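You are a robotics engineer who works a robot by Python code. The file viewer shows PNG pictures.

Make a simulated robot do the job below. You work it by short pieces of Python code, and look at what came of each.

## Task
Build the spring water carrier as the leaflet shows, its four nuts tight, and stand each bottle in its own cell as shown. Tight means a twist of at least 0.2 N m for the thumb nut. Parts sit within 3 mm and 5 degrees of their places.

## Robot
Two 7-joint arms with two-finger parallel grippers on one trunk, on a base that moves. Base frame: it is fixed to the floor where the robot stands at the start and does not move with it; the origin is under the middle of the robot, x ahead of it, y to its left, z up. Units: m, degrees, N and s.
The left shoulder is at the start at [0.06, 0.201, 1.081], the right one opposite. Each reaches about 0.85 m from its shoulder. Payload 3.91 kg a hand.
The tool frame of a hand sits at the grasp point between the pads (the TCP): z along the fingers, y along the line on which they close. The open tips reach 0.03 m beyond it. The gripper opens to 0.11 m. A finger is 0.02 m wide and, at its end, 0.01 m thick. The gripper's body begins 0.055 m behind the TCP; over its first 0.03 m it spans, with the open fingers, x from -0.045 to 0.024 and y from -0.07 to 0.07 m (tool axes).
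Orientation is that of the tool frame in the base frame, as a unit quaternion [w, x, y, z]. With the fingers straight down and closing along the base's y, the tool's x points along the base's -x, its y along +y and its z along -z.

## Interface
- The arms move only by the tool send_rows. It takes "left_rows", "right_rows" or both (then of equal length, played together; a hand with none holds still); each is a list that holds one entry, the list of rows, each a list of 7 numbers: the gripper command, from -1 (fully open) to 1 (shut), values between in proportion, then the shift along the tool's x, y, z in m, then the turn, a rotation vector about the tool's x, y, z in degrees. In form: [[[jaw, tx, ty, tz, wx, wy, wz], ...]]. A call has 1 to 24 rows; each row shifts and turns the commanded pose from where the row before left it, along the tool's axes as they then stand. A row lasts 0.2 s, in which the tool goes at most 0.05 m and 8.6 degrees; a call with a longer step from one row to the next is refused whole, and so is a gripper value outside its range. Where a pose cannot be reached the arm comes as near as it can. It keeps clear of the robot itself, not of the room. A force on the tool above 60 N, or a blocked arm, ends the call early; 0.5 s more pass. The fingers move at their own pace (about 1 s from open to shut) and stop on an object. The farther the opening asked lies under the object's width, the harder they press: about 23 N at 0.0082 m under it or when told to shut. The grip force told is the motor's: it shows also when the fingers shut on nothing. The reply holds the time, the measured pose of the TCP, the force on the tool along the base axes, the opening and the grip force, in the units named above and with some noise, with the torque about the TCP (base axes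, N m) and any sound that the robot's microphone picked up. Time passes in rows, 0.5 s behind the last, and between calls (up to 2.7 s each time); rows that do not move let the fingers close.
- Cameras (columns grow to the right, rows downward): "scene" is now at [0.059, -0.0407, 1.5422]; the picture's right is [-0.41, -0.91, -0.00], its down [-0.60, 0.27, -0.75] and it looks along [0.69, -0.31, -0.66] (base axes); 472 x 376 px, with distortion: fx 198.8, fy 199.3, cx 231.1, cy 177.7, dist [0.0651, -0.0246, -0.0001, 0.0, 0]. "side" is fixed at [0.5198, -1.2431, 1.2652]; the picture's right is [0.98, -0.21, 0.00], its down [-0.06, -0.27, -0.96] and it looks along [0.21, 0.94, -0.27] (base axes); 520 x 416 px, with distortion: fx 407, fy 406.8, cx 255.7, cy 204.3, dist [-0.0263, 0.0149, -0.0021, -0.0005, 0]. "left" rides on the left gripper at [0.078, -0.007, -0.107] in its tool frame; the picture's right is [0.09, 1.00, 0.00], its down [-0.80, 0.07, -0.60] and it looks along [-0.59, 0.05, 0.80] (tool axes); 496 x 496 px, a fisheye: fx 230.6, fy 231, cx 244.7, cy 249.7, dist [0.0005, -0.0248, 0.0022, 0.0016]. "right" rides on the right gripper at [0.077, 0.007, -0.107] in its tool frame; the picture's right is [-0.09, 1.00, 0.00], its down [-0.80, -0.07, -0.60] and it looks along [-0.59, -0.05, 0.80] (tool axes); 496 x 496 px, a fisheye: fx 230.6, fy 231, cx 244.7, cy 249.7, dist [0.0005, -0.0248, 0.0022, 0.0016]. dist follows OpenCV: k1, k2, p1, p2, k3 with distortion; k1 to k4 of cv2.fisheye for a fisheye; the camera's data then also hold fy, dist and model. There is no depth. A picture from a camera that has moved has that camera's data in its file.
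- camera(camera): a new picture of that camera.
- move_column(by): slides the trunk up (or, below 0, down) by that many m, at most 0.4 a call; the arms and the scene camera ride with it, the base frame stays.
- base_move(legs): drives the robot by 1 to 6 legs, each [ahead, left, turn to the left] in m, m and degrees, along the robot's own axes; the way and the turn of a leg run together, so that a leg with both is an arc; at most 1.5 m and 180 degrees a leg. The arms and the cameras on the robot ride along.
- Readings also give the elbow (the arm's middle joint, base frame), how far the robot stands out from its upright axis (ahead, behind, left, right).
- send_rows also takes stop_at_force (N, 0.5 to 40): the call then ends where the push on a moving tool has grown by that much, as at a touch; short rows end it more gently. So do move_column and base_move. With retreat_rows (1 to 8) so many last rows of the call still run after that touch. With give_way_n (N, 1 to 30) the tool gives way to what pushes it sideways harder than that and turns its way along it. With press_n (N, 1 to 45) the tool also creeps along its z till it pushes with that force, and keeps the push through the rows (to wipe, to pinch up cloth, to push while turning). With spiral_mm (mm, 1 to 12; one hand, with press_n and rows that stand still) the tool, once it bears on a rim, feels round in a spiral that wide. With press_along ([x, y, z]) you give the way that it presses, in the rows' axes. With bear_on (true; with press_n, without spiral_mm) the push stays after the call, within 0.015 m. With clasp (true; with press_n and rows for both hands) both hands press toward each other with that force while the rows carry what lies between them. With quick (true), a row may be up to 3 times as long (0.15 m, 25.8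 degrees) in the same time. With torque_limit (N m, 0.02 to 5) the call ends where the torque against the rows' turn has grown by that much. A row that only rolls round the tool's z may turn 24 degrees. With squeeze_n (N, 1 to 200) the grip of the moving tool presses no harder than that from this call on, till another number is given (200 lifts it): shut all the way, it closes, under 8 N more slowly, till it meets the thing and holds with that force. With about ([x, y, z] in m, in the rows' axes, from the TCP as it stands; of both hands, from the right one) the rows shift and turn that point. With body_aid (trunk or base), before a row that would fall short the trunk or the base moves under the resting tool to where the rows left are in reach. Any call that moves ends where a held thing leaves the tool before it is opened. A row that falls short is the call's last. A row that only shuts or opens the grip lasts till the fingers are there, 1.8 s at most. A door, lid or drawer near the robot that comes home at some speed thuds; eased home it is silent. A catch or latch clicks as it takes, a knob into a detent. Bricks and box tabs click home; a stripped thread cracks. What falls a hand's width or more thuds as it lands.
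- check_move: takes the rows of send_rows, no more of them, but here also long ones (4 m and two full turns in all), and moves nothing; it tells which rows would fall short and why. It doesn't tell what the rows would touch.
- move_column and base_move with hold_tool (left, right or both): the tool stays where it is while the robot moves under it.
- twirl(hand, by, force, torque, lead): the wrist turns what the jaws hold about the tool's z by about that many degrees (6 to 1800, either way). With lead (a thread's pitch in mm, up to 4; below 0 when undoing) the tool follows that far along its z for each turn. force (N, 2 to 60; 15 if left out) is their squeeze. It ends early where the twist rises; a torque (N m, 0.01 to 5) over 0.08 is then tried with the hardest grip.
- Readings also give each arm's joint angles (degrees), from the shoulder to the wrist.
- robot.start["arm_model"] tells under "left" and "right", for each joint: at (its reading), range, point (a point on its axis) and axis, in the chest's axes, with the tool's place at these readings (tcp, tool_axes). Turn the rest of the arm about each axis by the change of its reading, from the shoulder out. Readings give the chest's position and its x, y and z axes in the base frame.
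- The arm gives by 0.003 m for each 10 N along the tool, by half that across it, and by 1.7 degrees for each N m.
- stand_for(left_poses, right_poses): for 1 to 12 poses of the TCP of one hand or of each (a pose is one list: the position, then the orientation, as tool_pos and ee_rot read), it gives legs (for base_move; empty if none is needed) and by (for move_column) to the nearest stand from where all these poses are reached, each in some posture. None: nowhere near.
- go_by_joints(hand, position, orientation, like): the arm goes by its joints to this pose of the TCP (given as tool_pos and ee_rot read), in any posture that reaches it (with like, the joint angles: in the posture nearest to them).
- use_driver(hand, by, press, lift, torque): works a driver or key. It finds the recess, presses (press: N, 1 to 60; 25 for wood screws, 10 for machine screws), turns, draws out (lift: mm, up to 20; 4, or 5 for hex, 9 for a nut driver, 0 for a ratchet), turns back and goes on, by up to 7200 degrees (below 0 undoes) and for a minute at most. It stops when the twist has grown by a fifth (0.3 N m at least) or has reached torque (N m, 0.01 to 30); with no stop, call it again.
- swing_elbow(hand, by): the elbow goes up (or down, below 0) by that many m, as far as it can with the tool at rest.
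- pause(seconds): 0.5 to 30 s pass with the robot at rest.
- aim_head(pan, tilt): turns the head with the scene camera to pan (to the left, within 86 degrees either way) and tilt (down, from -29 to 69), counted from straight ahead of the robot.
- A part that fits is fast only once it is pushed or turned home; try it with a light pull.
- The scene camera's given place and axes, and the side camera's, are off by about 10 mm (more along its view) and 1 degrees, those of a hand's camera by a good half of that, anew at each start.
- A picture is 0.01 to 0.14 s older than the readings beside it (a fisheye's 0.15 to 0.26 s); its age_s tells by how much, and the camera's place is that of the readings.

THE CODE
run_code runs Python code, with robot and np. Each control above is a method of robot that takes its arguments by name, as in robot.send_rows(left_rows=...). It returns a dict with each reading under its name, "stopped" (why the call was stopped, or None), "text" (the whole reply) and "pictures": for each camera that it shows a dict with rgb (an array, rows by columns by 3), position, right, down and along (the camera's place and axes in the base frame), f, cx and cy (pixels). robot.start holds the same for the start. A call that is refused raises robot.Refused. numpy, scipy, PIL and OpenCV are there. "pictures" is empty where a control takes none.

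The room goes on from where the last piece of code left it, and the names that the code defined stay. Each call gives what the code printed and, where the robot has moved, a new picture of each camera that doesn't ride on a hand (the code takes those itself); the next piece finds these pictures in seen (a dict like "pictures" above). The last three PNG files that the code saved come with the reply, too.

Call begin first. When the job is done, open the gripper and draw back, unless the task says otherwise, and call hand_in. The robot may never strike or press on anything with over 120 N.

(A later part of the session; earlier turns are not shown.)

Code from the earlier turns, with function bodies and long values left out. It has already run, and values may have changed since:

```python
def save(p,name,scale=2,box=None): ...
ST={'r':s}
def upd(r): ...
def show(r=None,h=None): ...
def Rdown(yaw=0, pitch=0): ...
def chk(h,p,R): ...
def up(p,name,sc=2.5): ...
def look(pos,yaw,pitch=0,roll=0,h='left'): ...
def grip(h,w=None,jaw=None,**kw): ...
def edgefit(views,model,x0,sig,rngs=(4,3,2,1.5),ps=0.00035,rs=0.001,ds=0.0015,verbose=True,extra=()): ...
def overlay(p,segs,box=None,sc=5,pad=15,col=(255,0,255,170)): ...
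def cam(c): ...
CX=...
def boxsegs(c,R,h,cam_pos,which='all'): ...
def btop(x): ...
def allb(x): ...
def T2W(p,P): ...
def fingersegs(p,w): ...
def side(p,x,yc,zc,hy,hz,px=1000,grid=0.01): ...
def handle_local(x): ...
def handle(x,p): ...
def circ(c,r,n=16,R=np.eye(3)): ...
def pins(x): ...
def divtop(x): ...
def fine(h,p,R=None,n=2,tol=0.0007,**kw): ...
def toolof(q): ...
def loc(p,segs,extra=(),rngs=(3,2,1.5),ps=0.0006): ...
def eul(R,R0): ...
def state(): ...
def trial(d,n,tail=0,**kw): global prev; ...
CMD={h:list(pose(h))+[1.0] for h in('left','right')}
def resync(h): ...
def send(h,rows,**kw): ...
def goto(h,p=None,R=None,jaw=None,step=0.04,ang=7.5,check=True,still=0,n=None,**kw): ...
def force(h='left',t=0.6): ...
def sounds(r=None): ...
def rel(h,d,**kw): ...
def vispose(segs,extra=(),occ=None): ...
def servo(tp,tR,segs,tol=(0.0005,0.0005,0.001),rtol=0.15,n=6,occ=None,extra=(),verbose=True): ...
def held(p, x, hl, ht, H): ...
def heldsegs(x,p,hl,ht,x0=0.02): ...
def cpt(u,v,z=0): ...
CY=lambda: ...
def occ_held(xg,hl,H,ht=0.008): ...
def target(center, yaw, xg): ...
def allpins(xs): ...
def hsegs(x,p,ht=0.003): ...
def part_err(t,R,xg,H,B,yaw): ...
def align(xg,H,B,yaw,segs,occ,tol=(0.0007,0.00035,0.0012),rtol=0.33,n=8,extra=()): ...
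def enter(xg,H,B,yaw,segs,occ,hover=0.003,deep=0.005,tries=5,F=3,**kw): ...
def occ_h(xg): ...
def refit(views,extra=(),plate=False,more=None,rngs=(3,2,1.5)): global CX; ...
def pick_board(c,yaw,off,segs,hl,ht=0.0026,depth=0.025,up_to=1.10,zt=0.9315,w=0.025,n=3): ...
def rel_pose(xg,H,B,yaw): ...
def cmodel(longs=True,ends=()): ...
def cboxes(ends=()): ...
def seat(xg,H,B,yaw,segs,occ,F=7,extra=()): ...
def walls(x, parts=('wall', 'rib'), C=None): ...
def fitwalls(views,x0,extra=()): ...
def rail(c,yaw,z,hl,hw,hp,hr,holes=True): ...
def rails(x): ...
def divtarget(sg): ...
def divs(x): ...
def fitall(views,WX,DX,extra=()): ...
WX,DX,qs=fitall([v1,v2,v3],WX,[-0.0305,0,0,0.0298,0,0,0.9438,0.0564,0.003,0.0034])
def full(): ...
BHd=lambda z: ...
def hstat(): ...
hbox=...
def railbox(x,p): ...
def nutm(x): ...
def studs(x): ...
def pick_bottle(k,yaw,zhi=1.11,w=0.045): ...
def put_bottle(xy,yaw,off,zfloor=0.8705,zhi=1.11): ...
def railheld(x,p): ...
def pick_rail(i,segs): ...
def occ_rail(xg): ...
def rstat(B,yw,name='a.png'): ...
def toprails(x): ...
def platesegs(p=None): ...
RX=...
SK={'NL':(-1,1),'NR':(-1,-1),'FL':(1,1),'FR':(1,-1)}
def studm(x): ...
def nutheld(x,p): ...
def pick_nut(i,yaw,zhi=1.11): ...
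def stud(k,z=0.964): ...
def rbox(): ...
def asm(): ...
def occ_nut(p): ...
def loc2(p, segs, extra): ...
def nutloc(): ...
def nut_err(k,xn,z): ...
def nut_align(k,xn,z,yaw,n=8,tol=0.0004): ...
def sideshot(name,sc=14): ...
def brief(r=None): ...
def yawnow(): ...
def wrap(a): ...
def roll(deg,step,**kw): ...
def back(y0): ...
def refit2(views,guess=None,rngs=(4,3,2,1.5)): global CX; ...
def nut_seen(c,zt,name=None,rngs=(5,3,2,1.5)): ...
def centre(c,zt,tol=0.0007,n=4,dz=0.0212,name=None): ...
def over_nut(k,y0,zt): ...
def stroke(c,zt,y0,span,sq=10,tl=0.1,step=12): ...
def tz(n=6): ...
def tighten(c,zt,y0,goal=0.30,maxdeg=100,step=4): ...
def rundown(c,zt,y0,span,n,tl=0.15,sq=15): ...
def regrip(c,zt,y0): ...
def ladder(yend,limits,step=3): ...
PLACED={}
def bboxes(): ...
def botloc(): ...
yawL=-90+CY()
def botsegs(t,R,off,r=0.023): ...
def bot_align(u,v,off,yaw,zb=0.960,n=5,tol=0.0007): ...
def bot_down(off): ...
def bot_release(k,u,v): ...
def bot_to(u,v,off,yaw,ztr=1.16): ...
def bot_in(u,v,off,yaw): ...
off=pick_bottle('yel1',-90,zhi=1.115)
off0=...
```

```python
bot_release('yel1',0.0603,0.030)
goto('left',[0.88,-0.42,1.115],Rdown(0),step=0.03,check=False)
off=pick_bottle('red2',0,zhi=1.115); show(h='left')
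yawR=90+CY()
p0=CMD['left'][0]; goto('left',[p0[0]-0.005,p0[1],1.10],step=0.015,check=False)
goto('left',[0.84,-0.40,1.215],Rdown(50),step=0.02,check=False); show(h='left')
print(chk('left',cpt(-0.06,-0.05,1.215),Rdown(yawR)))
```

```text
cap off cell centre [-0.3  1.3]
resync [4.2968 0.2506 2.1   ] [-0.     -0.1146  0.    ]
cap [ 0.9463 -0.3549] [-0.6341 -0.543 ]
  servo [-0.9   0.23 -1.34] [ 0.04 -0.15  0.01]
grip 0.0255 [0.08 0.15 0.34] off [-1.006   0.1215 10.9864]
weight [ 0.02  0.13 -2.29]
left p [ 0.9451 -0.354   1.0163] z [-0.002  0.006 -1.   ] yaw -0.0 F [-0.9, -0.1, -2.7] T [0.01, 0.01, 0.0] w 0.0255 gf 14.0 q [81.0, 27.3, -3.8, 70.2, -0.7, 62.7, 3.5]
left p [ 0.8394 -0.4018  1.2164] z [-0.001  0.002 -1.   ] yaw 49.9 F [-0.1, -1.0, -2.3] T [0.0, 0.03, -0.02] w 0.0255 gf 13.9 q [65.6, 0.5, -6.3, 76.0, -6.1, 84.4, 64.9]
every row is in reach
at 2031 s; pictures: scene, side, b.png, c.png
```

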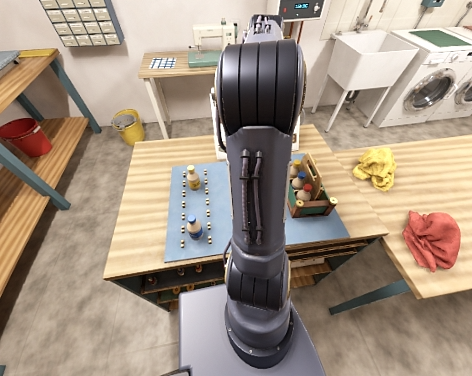

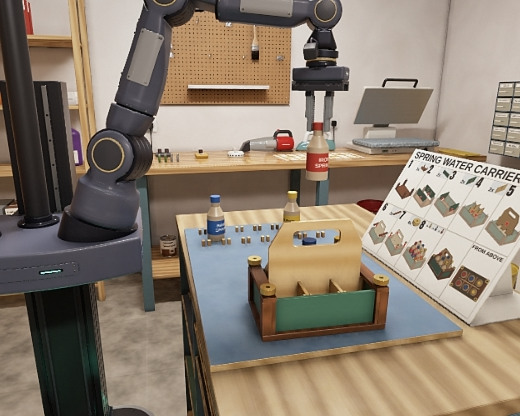

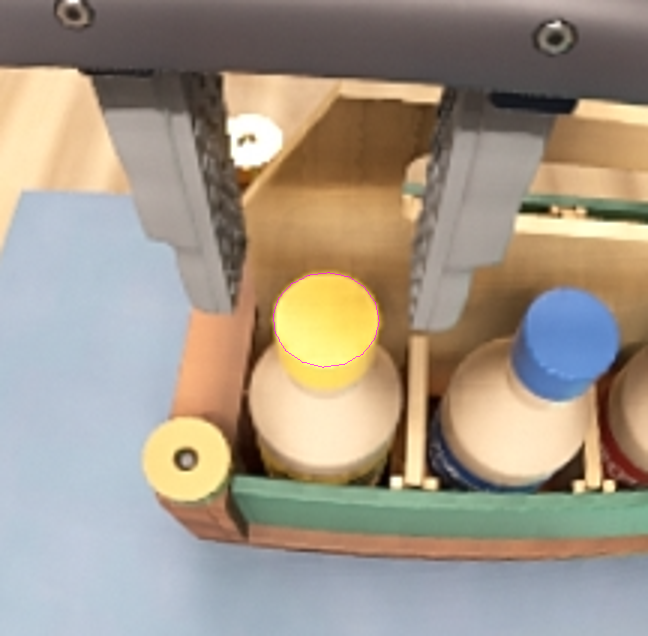

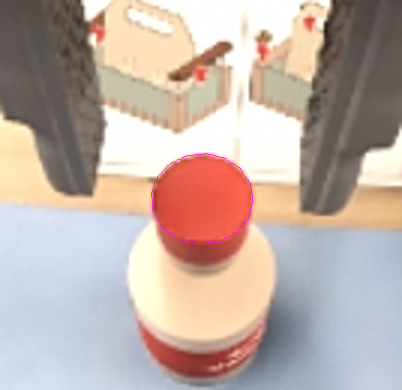

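```python
off0=np.array([off[0]*0.7,0,off[2]])
if bot_to(-0.0603,-0.030,off0,yawR,ztr=1.215):
    show(h='left'); print(bot_in(-0.0603,-0.030,off0,yawR))
```

```text
left p [ 0.7018 -0.6426  1.1239] z [-0.004 -0.001 -1.   ] yaw 88.1 F [0.4, -0.2, -1.5] T [0.02, -0.01, -0.01] w 0.0255 gf 13.7 q [42.8, 12.3, 16.3, 88.7, -22.2, 71.2, 153.9]
  bottle [ 0.2 -3.8 27.9] [-0.02  0.23 -0.07]
  bottle [-0.7  0.3  4.1] [-0.08  0.2  -0.06]
  bottle [ 0.7 -0.1 -1.3] [-0.09  0.19 -0.09]
in [-0.39 -0.27 -2.67]
low [ 0.04  0.17 -2.43]
STOPPED stopped in row 9 (left hand): the force on the tool changed by as much as was asked; the commanded pose now lies on the row's line, as far along as the tool got
seat [-0.64  0.08 -0.62] dz 0.5
final [0.6582 0.3943 0.2816] [-0.03  0.26 -0.05]
p [ 0.7033 -0.6391  1.0191] yaw 88.1 tilt [-0.006  0.   ] F [-0.7, 0.4, -1.3] T [0.03, 0.06, -0.02] w 0.0255  []
True
at 2053 s; pictures: scene, side, a.png, c.png
```

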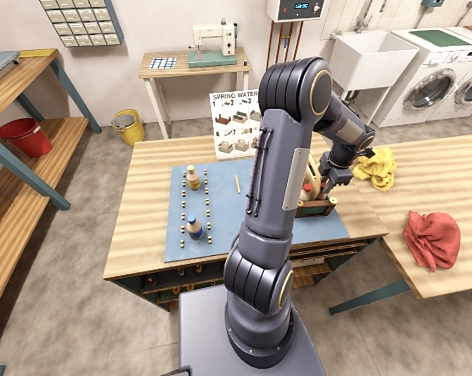

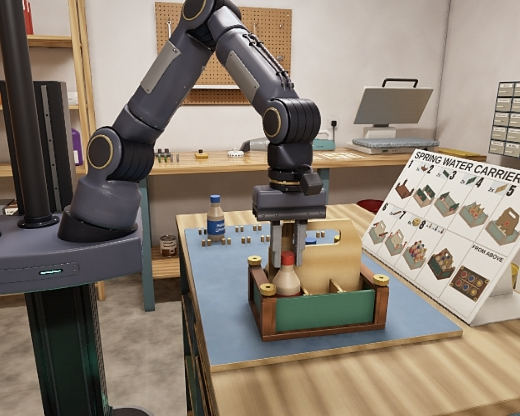

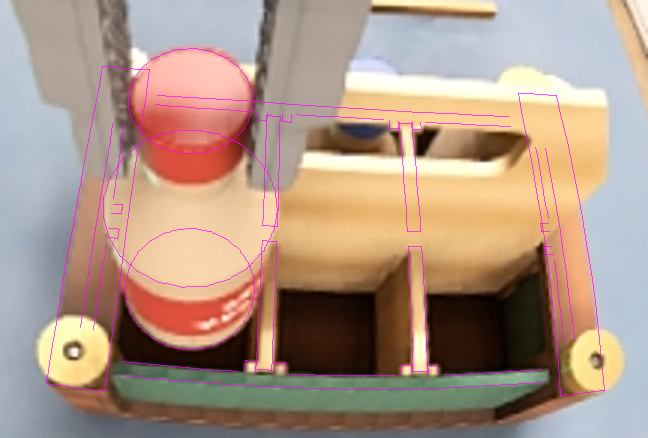

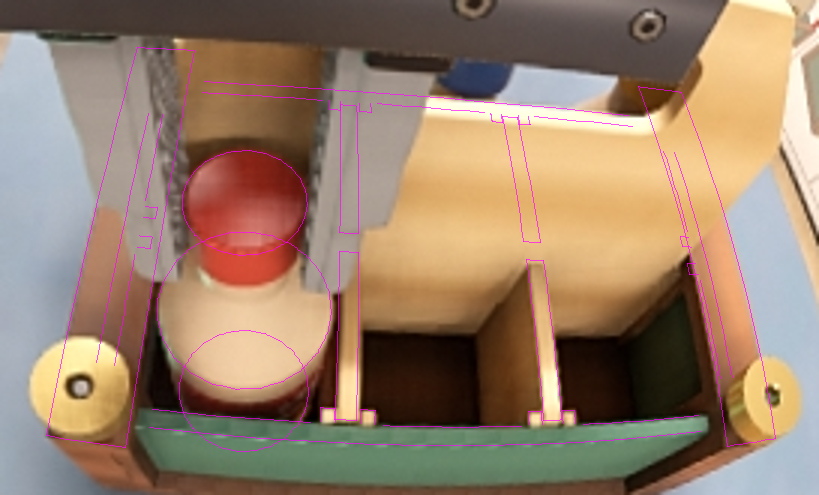

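```python
bot_release('red2',-0.0603,-0.030)
goto('left',[0.72,-0.40,1.13],Rdown(30),step=0.03,check=False)
goto('left',[0.68,-0.22,1.115],Rdown(30),step=0.03,check=False); show(h='left'); print(ST['r']['left_elbow'])
off=pick_bottle('blue1',30,zhi=1.115); show(h='left'); print(ST['r']['left_elbow'])
```

```text
cap off cell centre [1.2 1.3]
left p [ 0.6777 -0.217   1.1146] z [ 0.003 -0.003 -1.   ] yaw 30.3 F [0.5, -0.6, -0.2] T [0.01, -0.01, -0.02] w 0.0374 gf 0.1 q [64.2, -23.7, -37.6, 118.0, -11.2, 61.4, 19.0]
[0.4096, -0.2667, 1.4684]
cap [ 0.6406 -0.1701] [ 0.6481 -0.6068]
  servo [-0.98 -0.59  0.59] [0.24 0.11 0.22]
  servo [ 0.62 -0.73 -0.42] [-0.23  0.22 -0.36]
grip 0.0255 [-0.72  0.05  0.59] off [-0.0194 -0.142  11.5616]
weight [ 0.1   0.02 -2.27]
left p [ 0.6417 -0.1705  1.0178] z [ 0.001 -0.004 -1.   ] yaw 29.8 F [0.4, 0.2, -3.0] T [0.01, -0.03, 0.03] w 0.0255 gf 13.5 q [49.3, -12.9, -71.1, 128.2, -2.5, 38.9, -3.2]
[0.4765, -0.2733, 1.4648]
at 2074 s; pictures: scene, side, b.png, c.png
```

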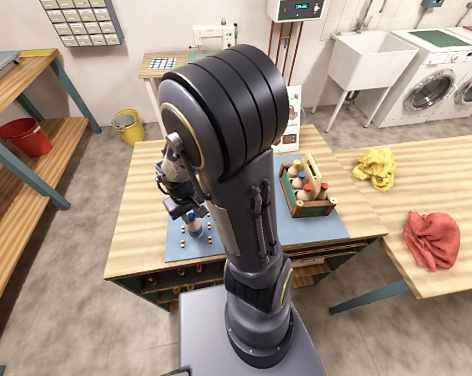

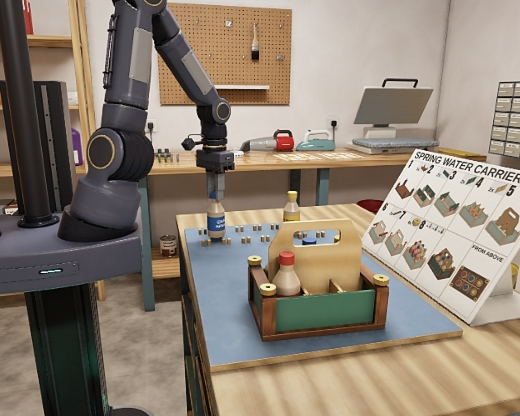

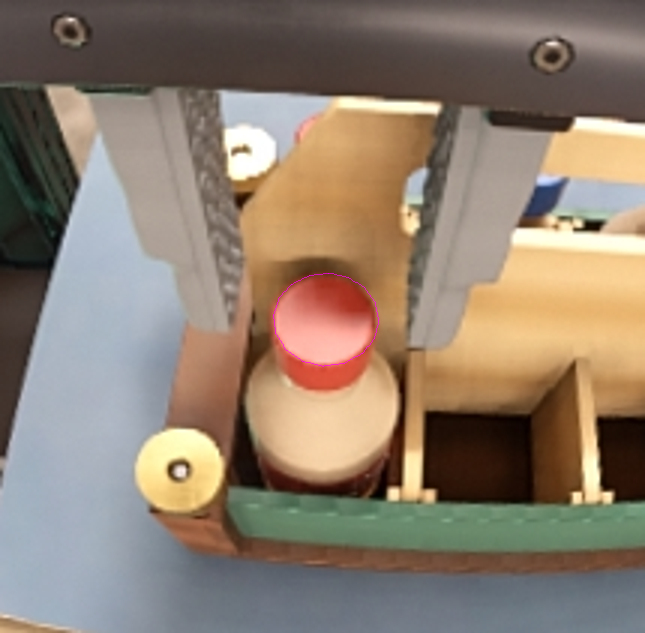

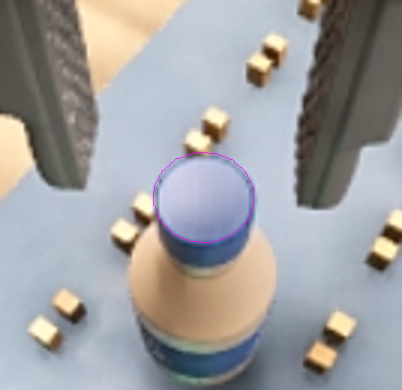

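```python
p0=CMD['left'][0]; goto('left',[p0[0],p0[1],1.07],step=0.015,check=False)
goto('left',[0.76,-0.32,1.14],Rdown(40),step=0.02,check=False)
goto('left',[0.78,-0.40,1.215],Rdown(50),step=0.02,check=False); show(h='left'); print(ST['r']['left_elbow'])
print(chk('left',cpt(0,-0.05,1.215),Rdown(yawR)))
```

```text
left p [ 0.7804 -0.4012  1.215 ] z [ 0.005  0.003 -1.   ] yaw 50.2 F [0.1, -0.5, -3.0] T [0.0, 0.0, 0.03] w 0.0255 gf 13.3 q [56.9, -9.4, -9.6, 89.2, -9.7, 81.3, 70.6]
[0.4883, -0.2934, 1.468]
every row is in reach
at 2080 s; pictures: scene, side
```

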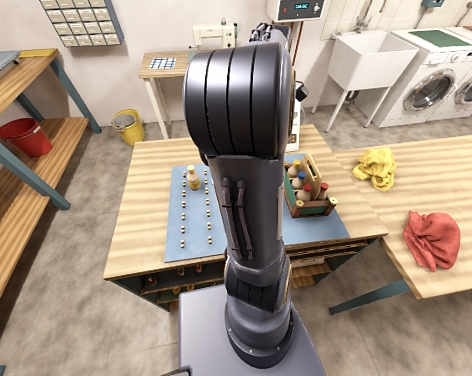

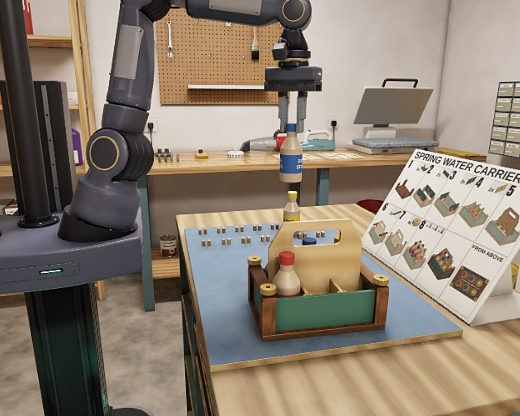

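```python
off0=np.array([off[0]*0.7,0,off[2]])
if bot_to(0,-0.030,off0,yawR,ztr=1.215):
    show(h='left'); print(bot_in(0,-0.030,off0,yawR))
```

```text
left p [ 0.7621 -0.6459  1.1259] z [-0.006 -0.003 -1.   ] yaw 88.1 F [0.5, -0.2, -1.6] T [-0.01, 0.02, -0.01] w 0.0255 gf 13.5 q [41.6, 17.2, 8.0, 78.0, -19.2, 74.1, 144.6]
  bottle [-1.3 -4.9 29. ] [-0.13  0.27 -0.02]
  bottle [-0.5 -0.4  3.7] [-0.16  0.31 -0.05]
  bottle [ 0.5  0.2 -0.4] [-0.18  0.35 -0.03]
in [ 0.44 -0.15 -2.42]
low [-0.06 -0.01 -2.27]
STOPPED stopped in row 9 (left hand): the force on the tool changed by as much as was asked; the commanded pose now lies on the row's line, as far along as the tool got
seat [-0.15  0.38 -2.33] dz 0.1
final [ 0.1847 -0.8074 -0.0772] [-0.12  0.31 -0.04]
p [ 0.7626 -0.6412  1.0194] yaw 88.1 tilt [-0.006 -0.003] F [0.5, 0.7, -1.7] T [0.0, 0.03, 0.02] w 0.0255  []
True
at 2102 s; pictures: scene, side, a.png, c.png
```

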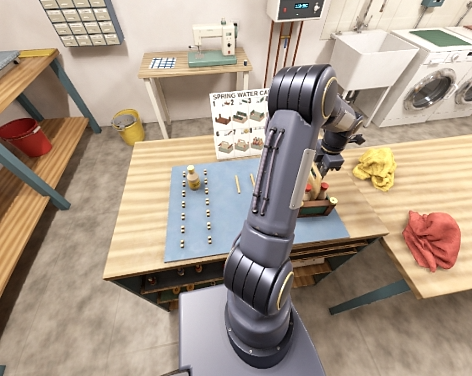

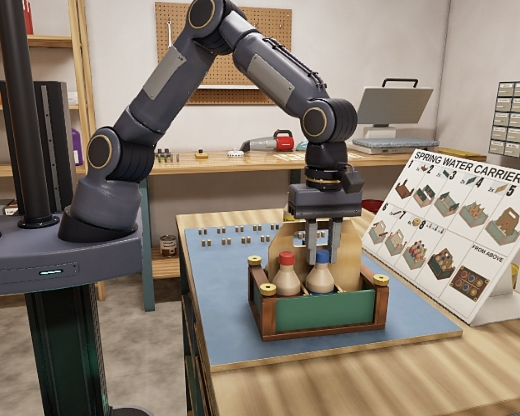

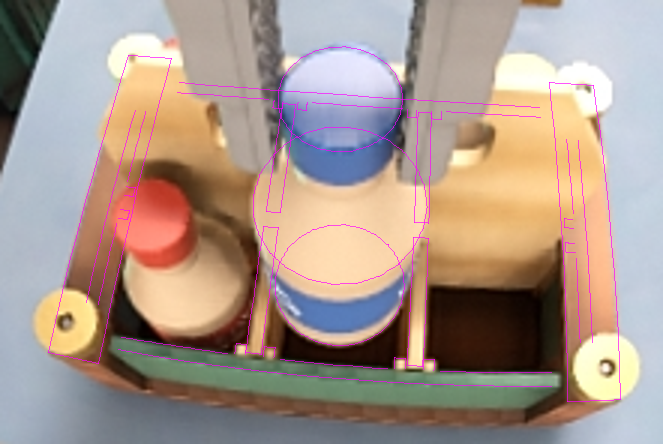

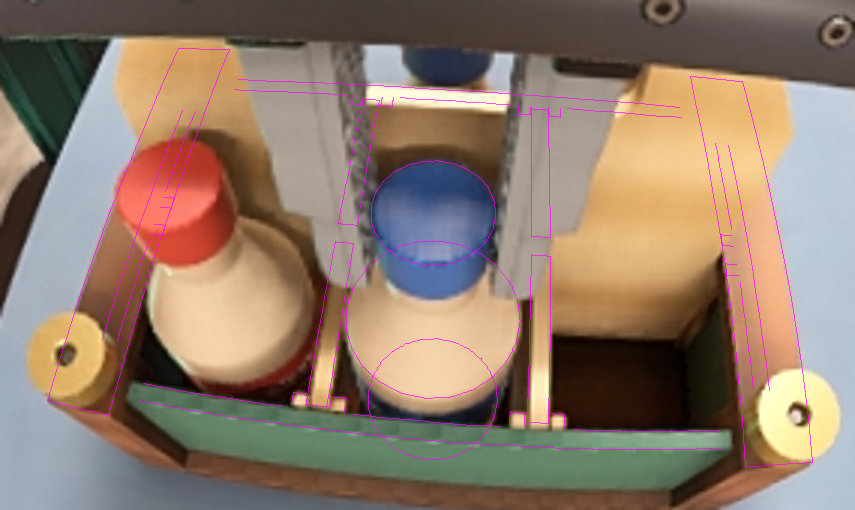

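```python
rel('left',[0,0,-0.001],step=0.0005,check=False); print(force())
bot_release('blue1',0,-0.030)
goto('left',[0.82,-0.40,1.13],Rdown(30),step=0.03,check=False)
goto('left',[0.86,-0.20,1.115],Rdown(30),step=0.03,check=False); show(h='left'); print(ST['r']['left_elbow'])
off=pick_bottle('yel2',30,zhi=1.115); show(h='left')
if off is not None:
    p0=CMD['left'][0]; goto('left',[p0[0],p0[1],1.07],step=0.015,check=False)
    goto('left',[0.83,-0.40,1.215],Rdown(50),step=0.02,check=False); show(h='left')
    print(chk('left',cpt(0.06,-0.05,1.215),Rdown(yawR)))
```

```text
[-0.05 -0.06 -0.66]
cap off cell centre [-0.6  0.2]
left p [ 0.8592 -0.1981  1.1143] z [ 0.  0. -1.] yaw 30.0 F [-1.1, 0.1, 0.7] T [0.01, 0.03, 0.0] w 0.0374 gf 0.0 q [90.1, 10.4, -20.4, 81.6, 11.0, 69.9, 5.6]
[0.5939, -0.3186, 1.4258]
cap [ 0.861  -0.1656] [0.9606 1.8982]
  servo [-1.   -1.91  0.56] [-0.03 -0.02  0.03]
  servo [ 0.67  0.1  -0.07] [-0.03 -0.09  0.  ]
grip 0.0258 [-0.79  0.4   1.99] off [ 0.4686  0.143  11.8475]
weight [ 0.22 -0.09 -2.41]
left p [ 0.8625 -0.1657  1.0179] z [ 0.002 -0.001 -1.   ] yaw 29.9 F [-0.8, 0.1, -2.2] T [0.01, 0.0, 0.01] w 0.0258 gf 13.9 q [94.0, 20.8, -21.2, 85.6, 18.1, 57.1, -2.9]
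left p [ 0.8301 -0.4032  1.2137] z [ 0.001  0.007 -1.   ] yaw 49.9 F [0.0, 0.3, -2.9] T [0.01, -0.01, 0.0] w 0.0258 gf 13.6 q [63.1, -0.9, -7.9, 78.3, -6.9, 83.5, 65.8]
every row is in reach
at 2129 s; pictures: scene, side, b.png, c.png
```

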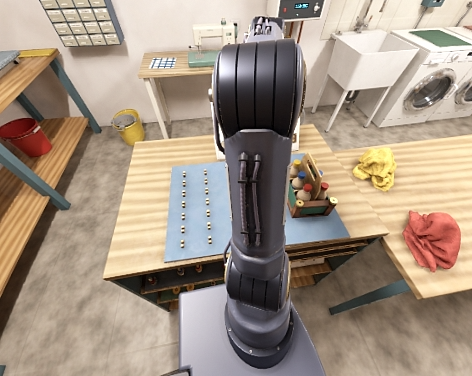

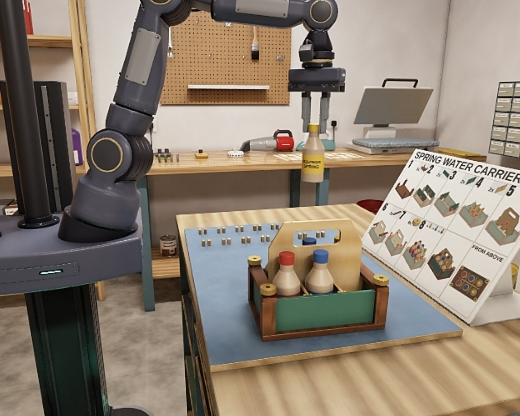

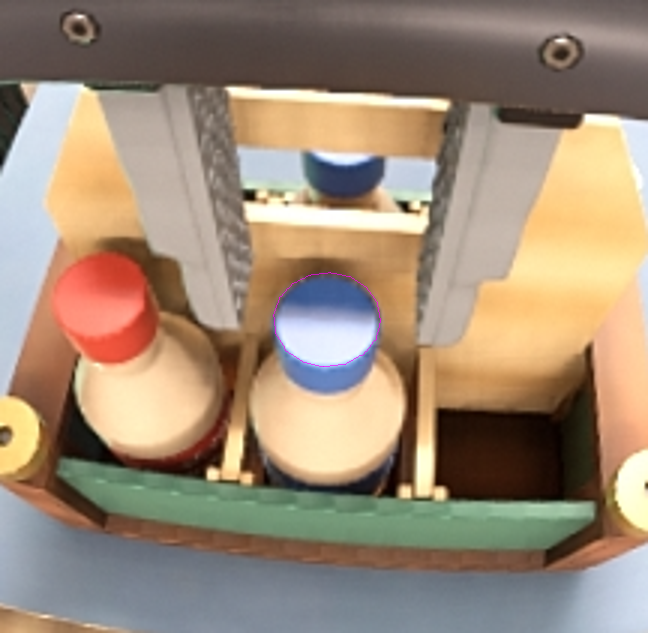

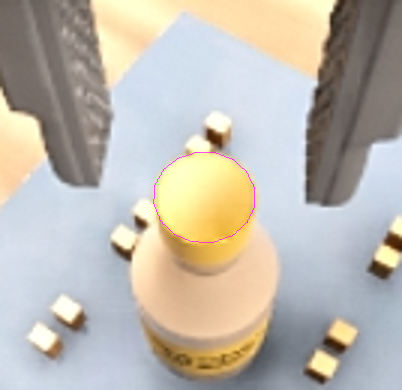

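```python
off0=np.array([off[0]*0.7,0,off[2]])
if bot_to(0.0603,-0.030,off0,yawR,ztr=1.215):
    show(h='left'); print(bot_in(0.0603,-0.030,off0,yawR))
```

```text
left p [ 0.8229 -0.649   1.1248] z [ 0.001 -0.001 -1.   ] yaw 88.2 F [0.4, -0.7, -2.9] T [-0.03, 0.02, -0.01] w 0.0258 gf 13.9 q [44.2, 24.1, 5.0, 64.7, -17.6, 78.4, 137.0]
  bottle [-0.4 -5.9 27.8] [-0.09 -0.11 -0.02]
  bottle [-0.4 -1.2  4.3] [-0.01 -0.08 -0.01]
  bottle [-0.1  1.2 -1. ] [-0.05 -0.08 -0.03]
  bottle [-0.2  0.8  1.3] [-0.08 -0.11 -0.03]
  bottle [-0.7 -0.5 -1.4] [-0.02 -0.11 -0.05]
  bottle [-0.9 -0.3  0. ] [-0.08 -0.12 -0.01]
in [ 0.08  0.18 -2.65]
low [-0.06  0.06 -2.34]
STOPPED stopped in row 9 (left hand): the force on the tool changed by as much as was asked; the commanded pose now lies on the row's line, as far along as the tool got
seat [ 0.09  0.   -2.24] dz -0.5
final [ 0.4708 -0.0684 -0.1735] [-0.07 -0.09 -0.02]
p [ 0.8231 -0.6427  1.019 ] yaw 88.2 tilt [ 0.001 -0.001] F [0.0, 0.9, -3.2] T [0.0, 0.01, 0.0] w 0.0258  []
True
at 2155 s; pictures: scene, side, a.png, c.png
```

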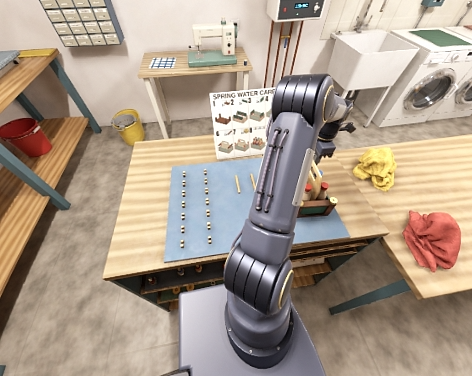

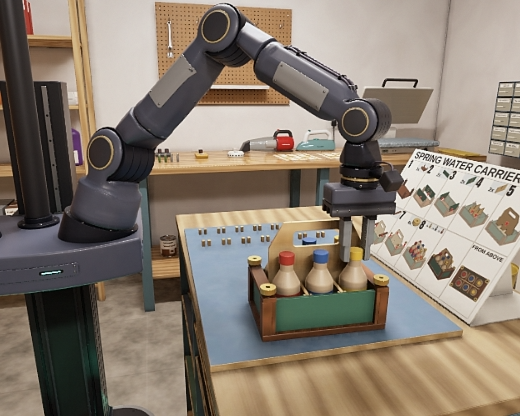

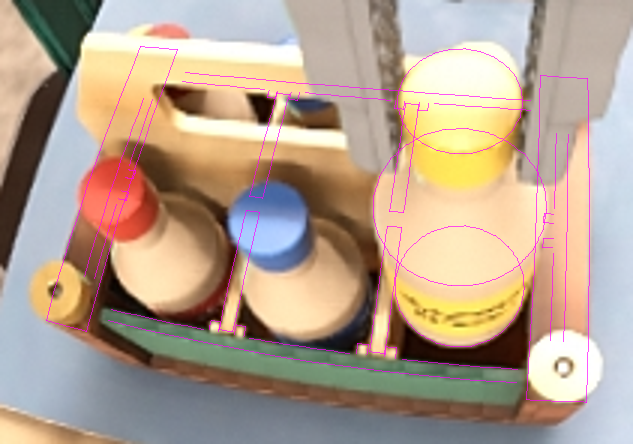

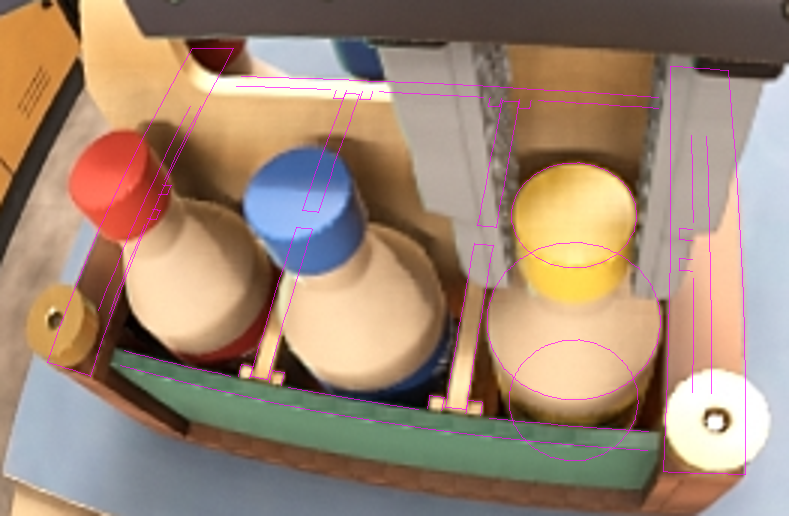

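```python
rel('left',[0,0,-0.001],step=0.0005,check=False); print(force())
bot_release('yel2',0.0603,-0.030)
V=[look([0.77,-0.66,1.125],88),look([0.82,-0.615,1.125],40),look([0.84,-0.61,1.125],0),look([0.80,-0.60,1.125],-45),look([0.76,-0.58,1.125],-90),look([0.70,-0.61,1.125],-170)]
names=['red1','blue2','yel1','red2','blue1','yel2']; UV=[(-.06,.03),(0,.03),(.06,.03),(-.06,-.03),(0,-.03),(.06,-.03)]
C0=CX.copy()
def mall(x):
    global CX
    sv=CX; CX=sv.copy(); CX[:3]=x[:3]; S=toprails(RX)+divs(DX)+walls(WX)[:36]
    for i,(u,v) in enumerate(UV): S=S+circ(cpt(u+x[3+3*i],v+x[4+3*i],1.0076+x[5+3*i]),0.013,16)
    for i,k in enumerate(SK): S=S+circ(stud(k,0.9657+x[21+i]),0.013,16)
    CX=sv; return S
occ=[hbox()]+rbox()+[(np.eye(3),np.array([c[0],c[1],0.925]),np.array([0.02,0.02,0.045])) for c in PLACED.values()]+[(np.eye(3),np.array([c[0],c[1],0.985]),np.array([0.01,0.01,0.018])) for c in PLACED.values()]
x,qs,dv=edgefit(V,mall,np.r_[C0[:3],np.zeros(22)],np.r_[[.002,.002,.01],[.002]*22],rngs=(4,3,2,1.5),extra=occ,verbose=False)
print('carrier',x[:3],(x[:3]-C0[:3])*[1000,1000,57.3])
for i,n in enumerate(names): print(n,(x[3+3*i:6+3*i]*1000).round(1))
print('nut dz',dict(zip(SK,(x[21:]*1000).round(1))))
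overlay(qs[2],mall(x),sc=4).save('a.png'); overlay(qs[5],mall(x),sc=4).save('b.png'); up(V[2],'c.png',2)
```

```text
[ 0.65 -0.36 -0.23]
cap off cell centre [ 0.9 -1.3]
706 [ 0.7705 -0.6583  1.1252] 0.1 [36.5, 19.8, 2.0, 73.8, -17.7, 75.3, 143.4]
707 [ 0.8196 -0.6153  1.125 ] 0.4 [49.3, 19.9, 8.3, 70.6, -18.3, 76.8, 87.8]
708 [ 0.8386 -0.6098  1.126 ] 0.5 [54.1, 22.0, 12.5, 66.4, -19.6, 78.9, 46.0]
709 [ 0.7993 -0.5983  1.1257] 0.3 [59.5, 15.9, 21.1, 77.7, -21.8, 75.0, 6.1]
710 [ 0.7596 -0.5793  1.1262] 0.2 [63.5, 9.2, 25.1, 88.3, -20.2, 71.3, -37.4]
711 [ 0.7    -0.6075  1.1251] 0.4 [65.5, 8.2, 37.8, 94.4, -23.8, 70.5, -104.8]
carrier [ 0.7631 -0.6103 -0.0345] [-0.1401  0.4282 -0.1226]
red1 [-0.3  0.1  0.7]
blue2 [-1.5  1.3 -0.8]
yel1 [0.3 1.5 0.8]
red2 [0.3 0.4 0.7]
blue1 [-1.2 -0.9  0.5]
yel2 [ 0.7 -0.7  0.9]
nut dz {'NL': np.float64(0.9), 'NR': np.float64(0.5), 'FL': np.float64(-0.2), 'FR': np.float64(0.5)}
at 2175 s; pictures: scene, side, a.png, b.png, c.png
```

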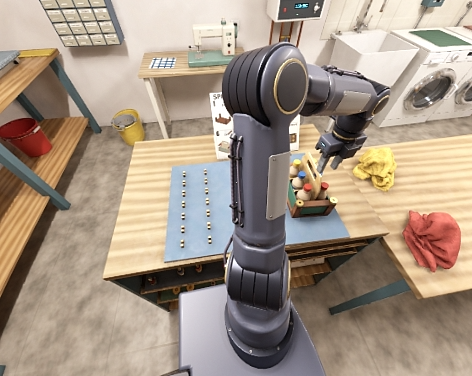

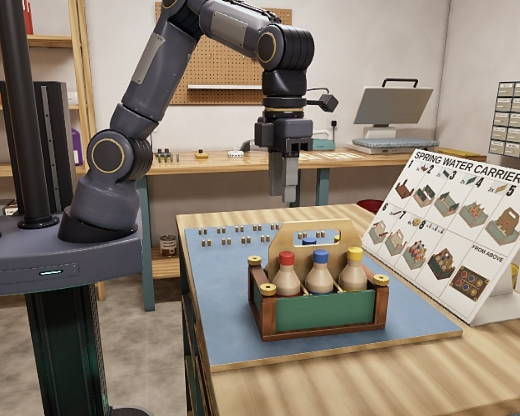

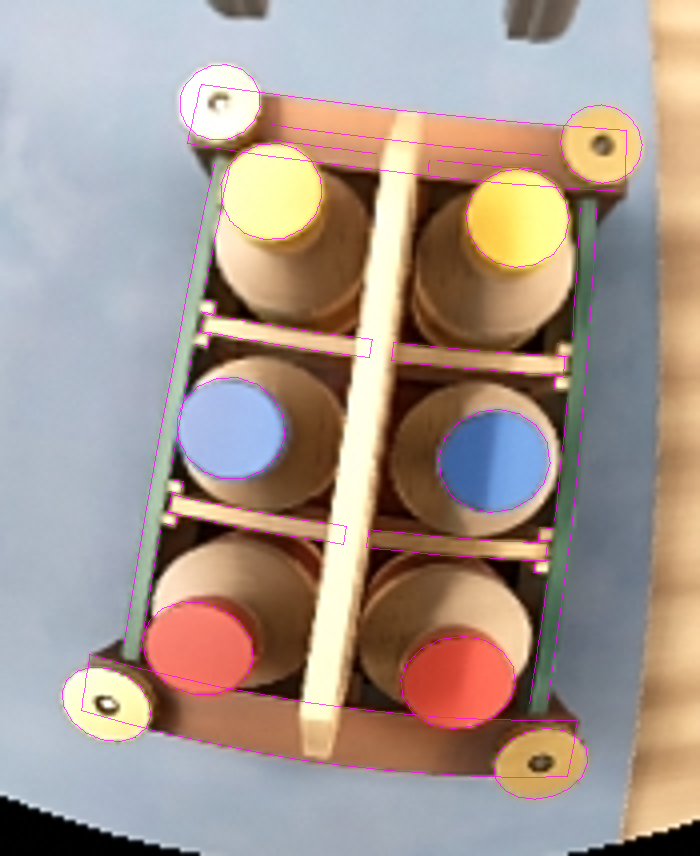

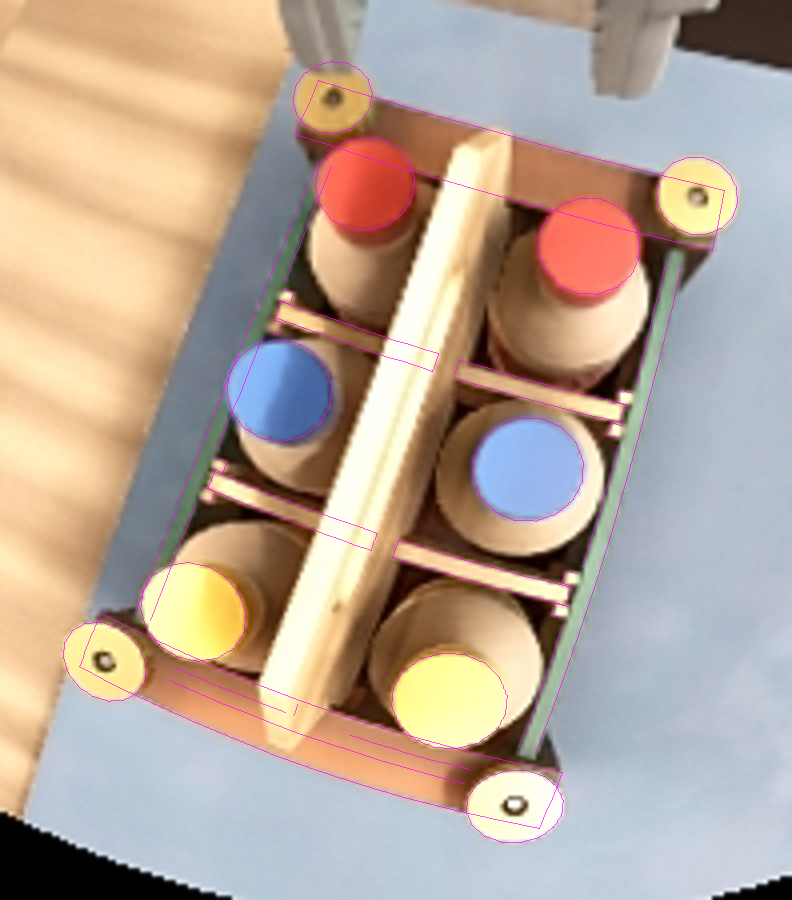

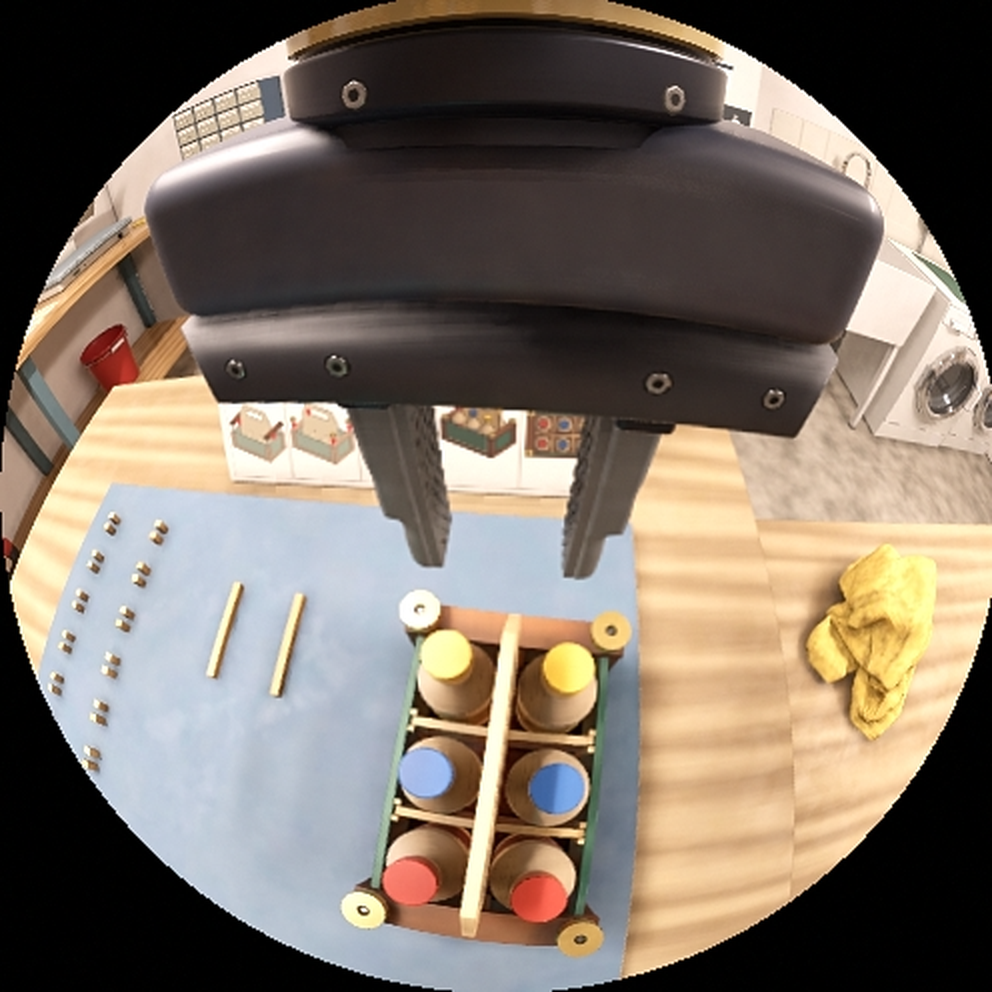

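```python
p0=CMD['left'][0]; goto('left',[p0[0],p0[1],1.19],step=0.02,check=False)
goto('left',[0.74,-0.30,1.19],Rdown(-60),step=0.03,check=False)
grip('left',jaw=-1.0); upd(robot.pause(seconds=2)); show()
ims=[cam('side')['rgb'].astype(float) for _ in range(4)]; save(np.mean(ims,0).astype(np.uint8),'a.png',5,(215,190,425,365))
save(cam('scene'),'b.png',2)
```

```text
left p [ 0.7387 -0.2993  1.1887] z [ 0.004  0.002 -1.   ] yaw -59.9 F [0.6, 0.3, 0.7] T [0.02, -0.01, -0.01] w 0.1101 gf 0.0 q [95.3, -17.1, 1.6, 101.5, 1.7, 75.3, -66.6]
right p [-0.1807 -0.6036  1.2022] z [-0.     0.003 -1.   ] yaw -87.2 F [0.0, 0.2, 0.6] T [-0.04, 0.01, 0.01] w 0.1099 gf 0.0 q [27.4, -7.5, 3.8, 98.8, -18.0, 80.9, -21.9]
at 2183 s; pictures: scene, side, a.png, b.png
```

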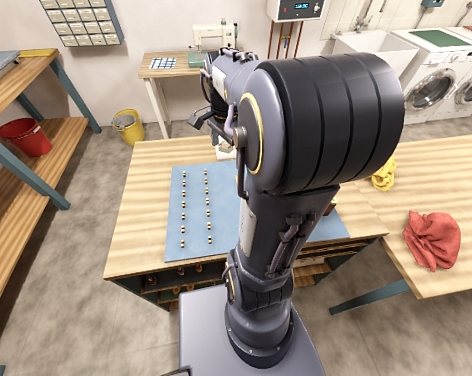

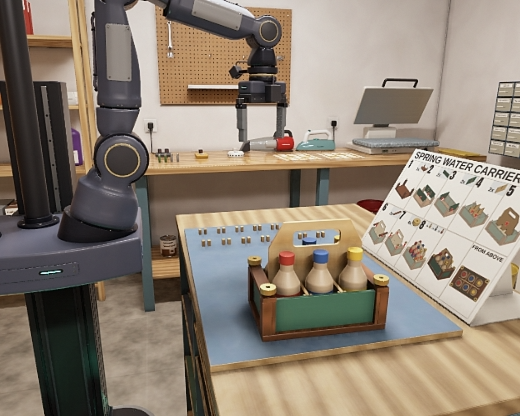

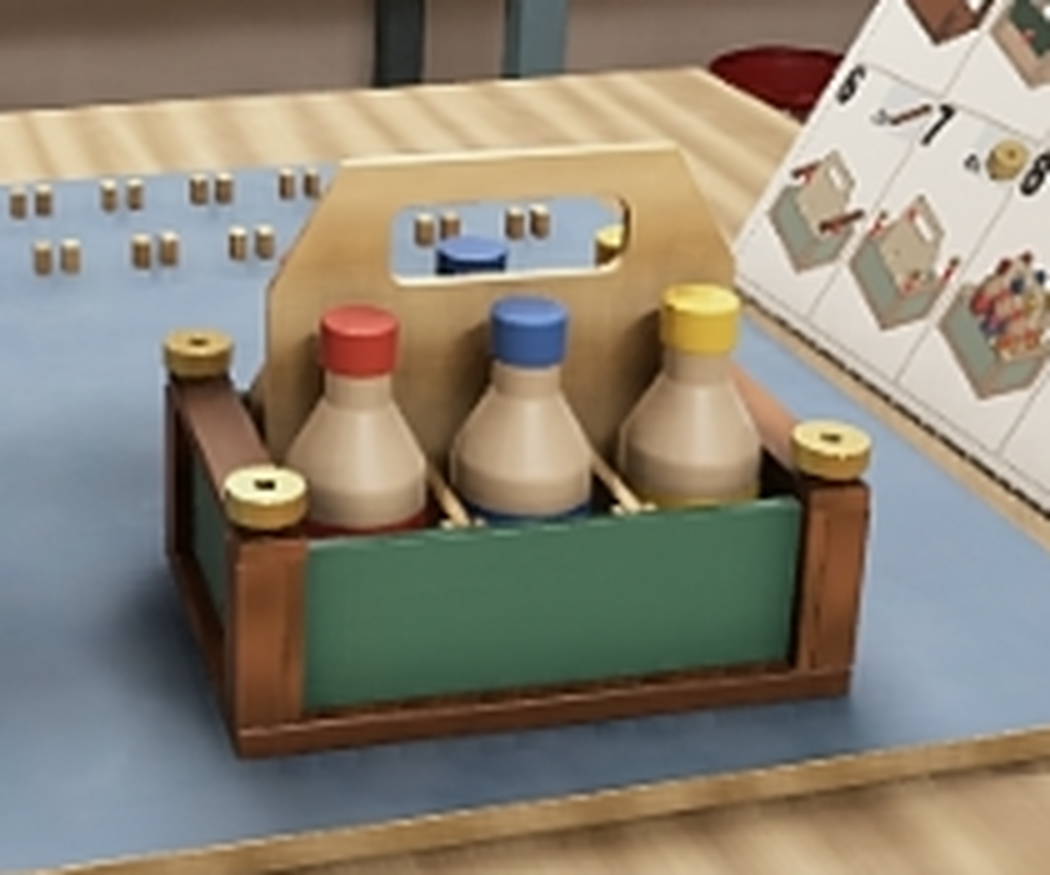

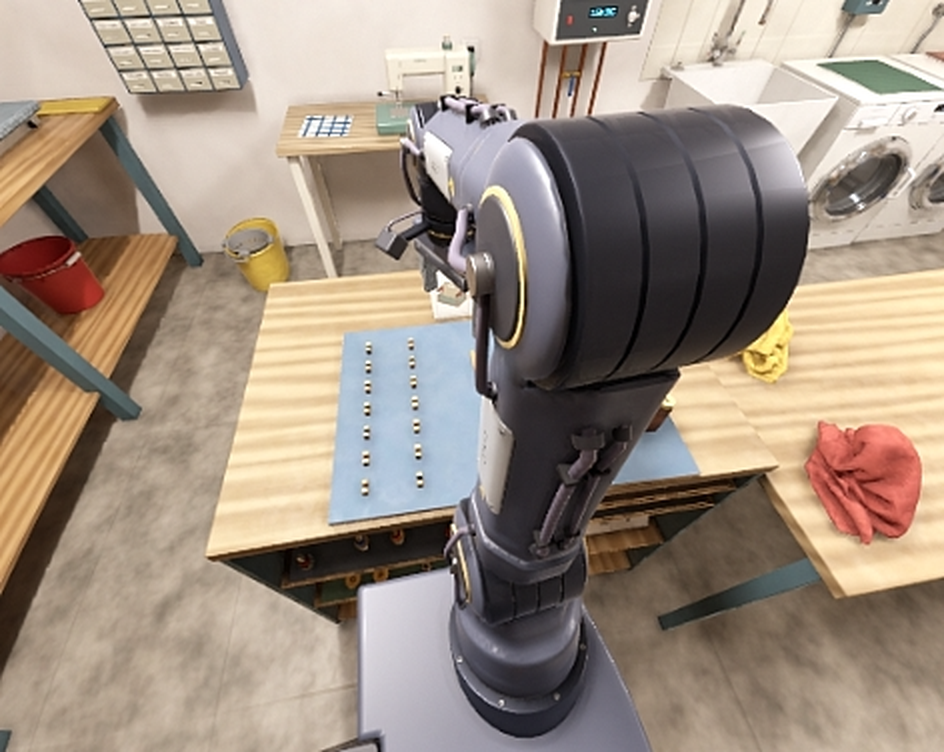

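Request:
hand_in()

```text
Handed in.
```

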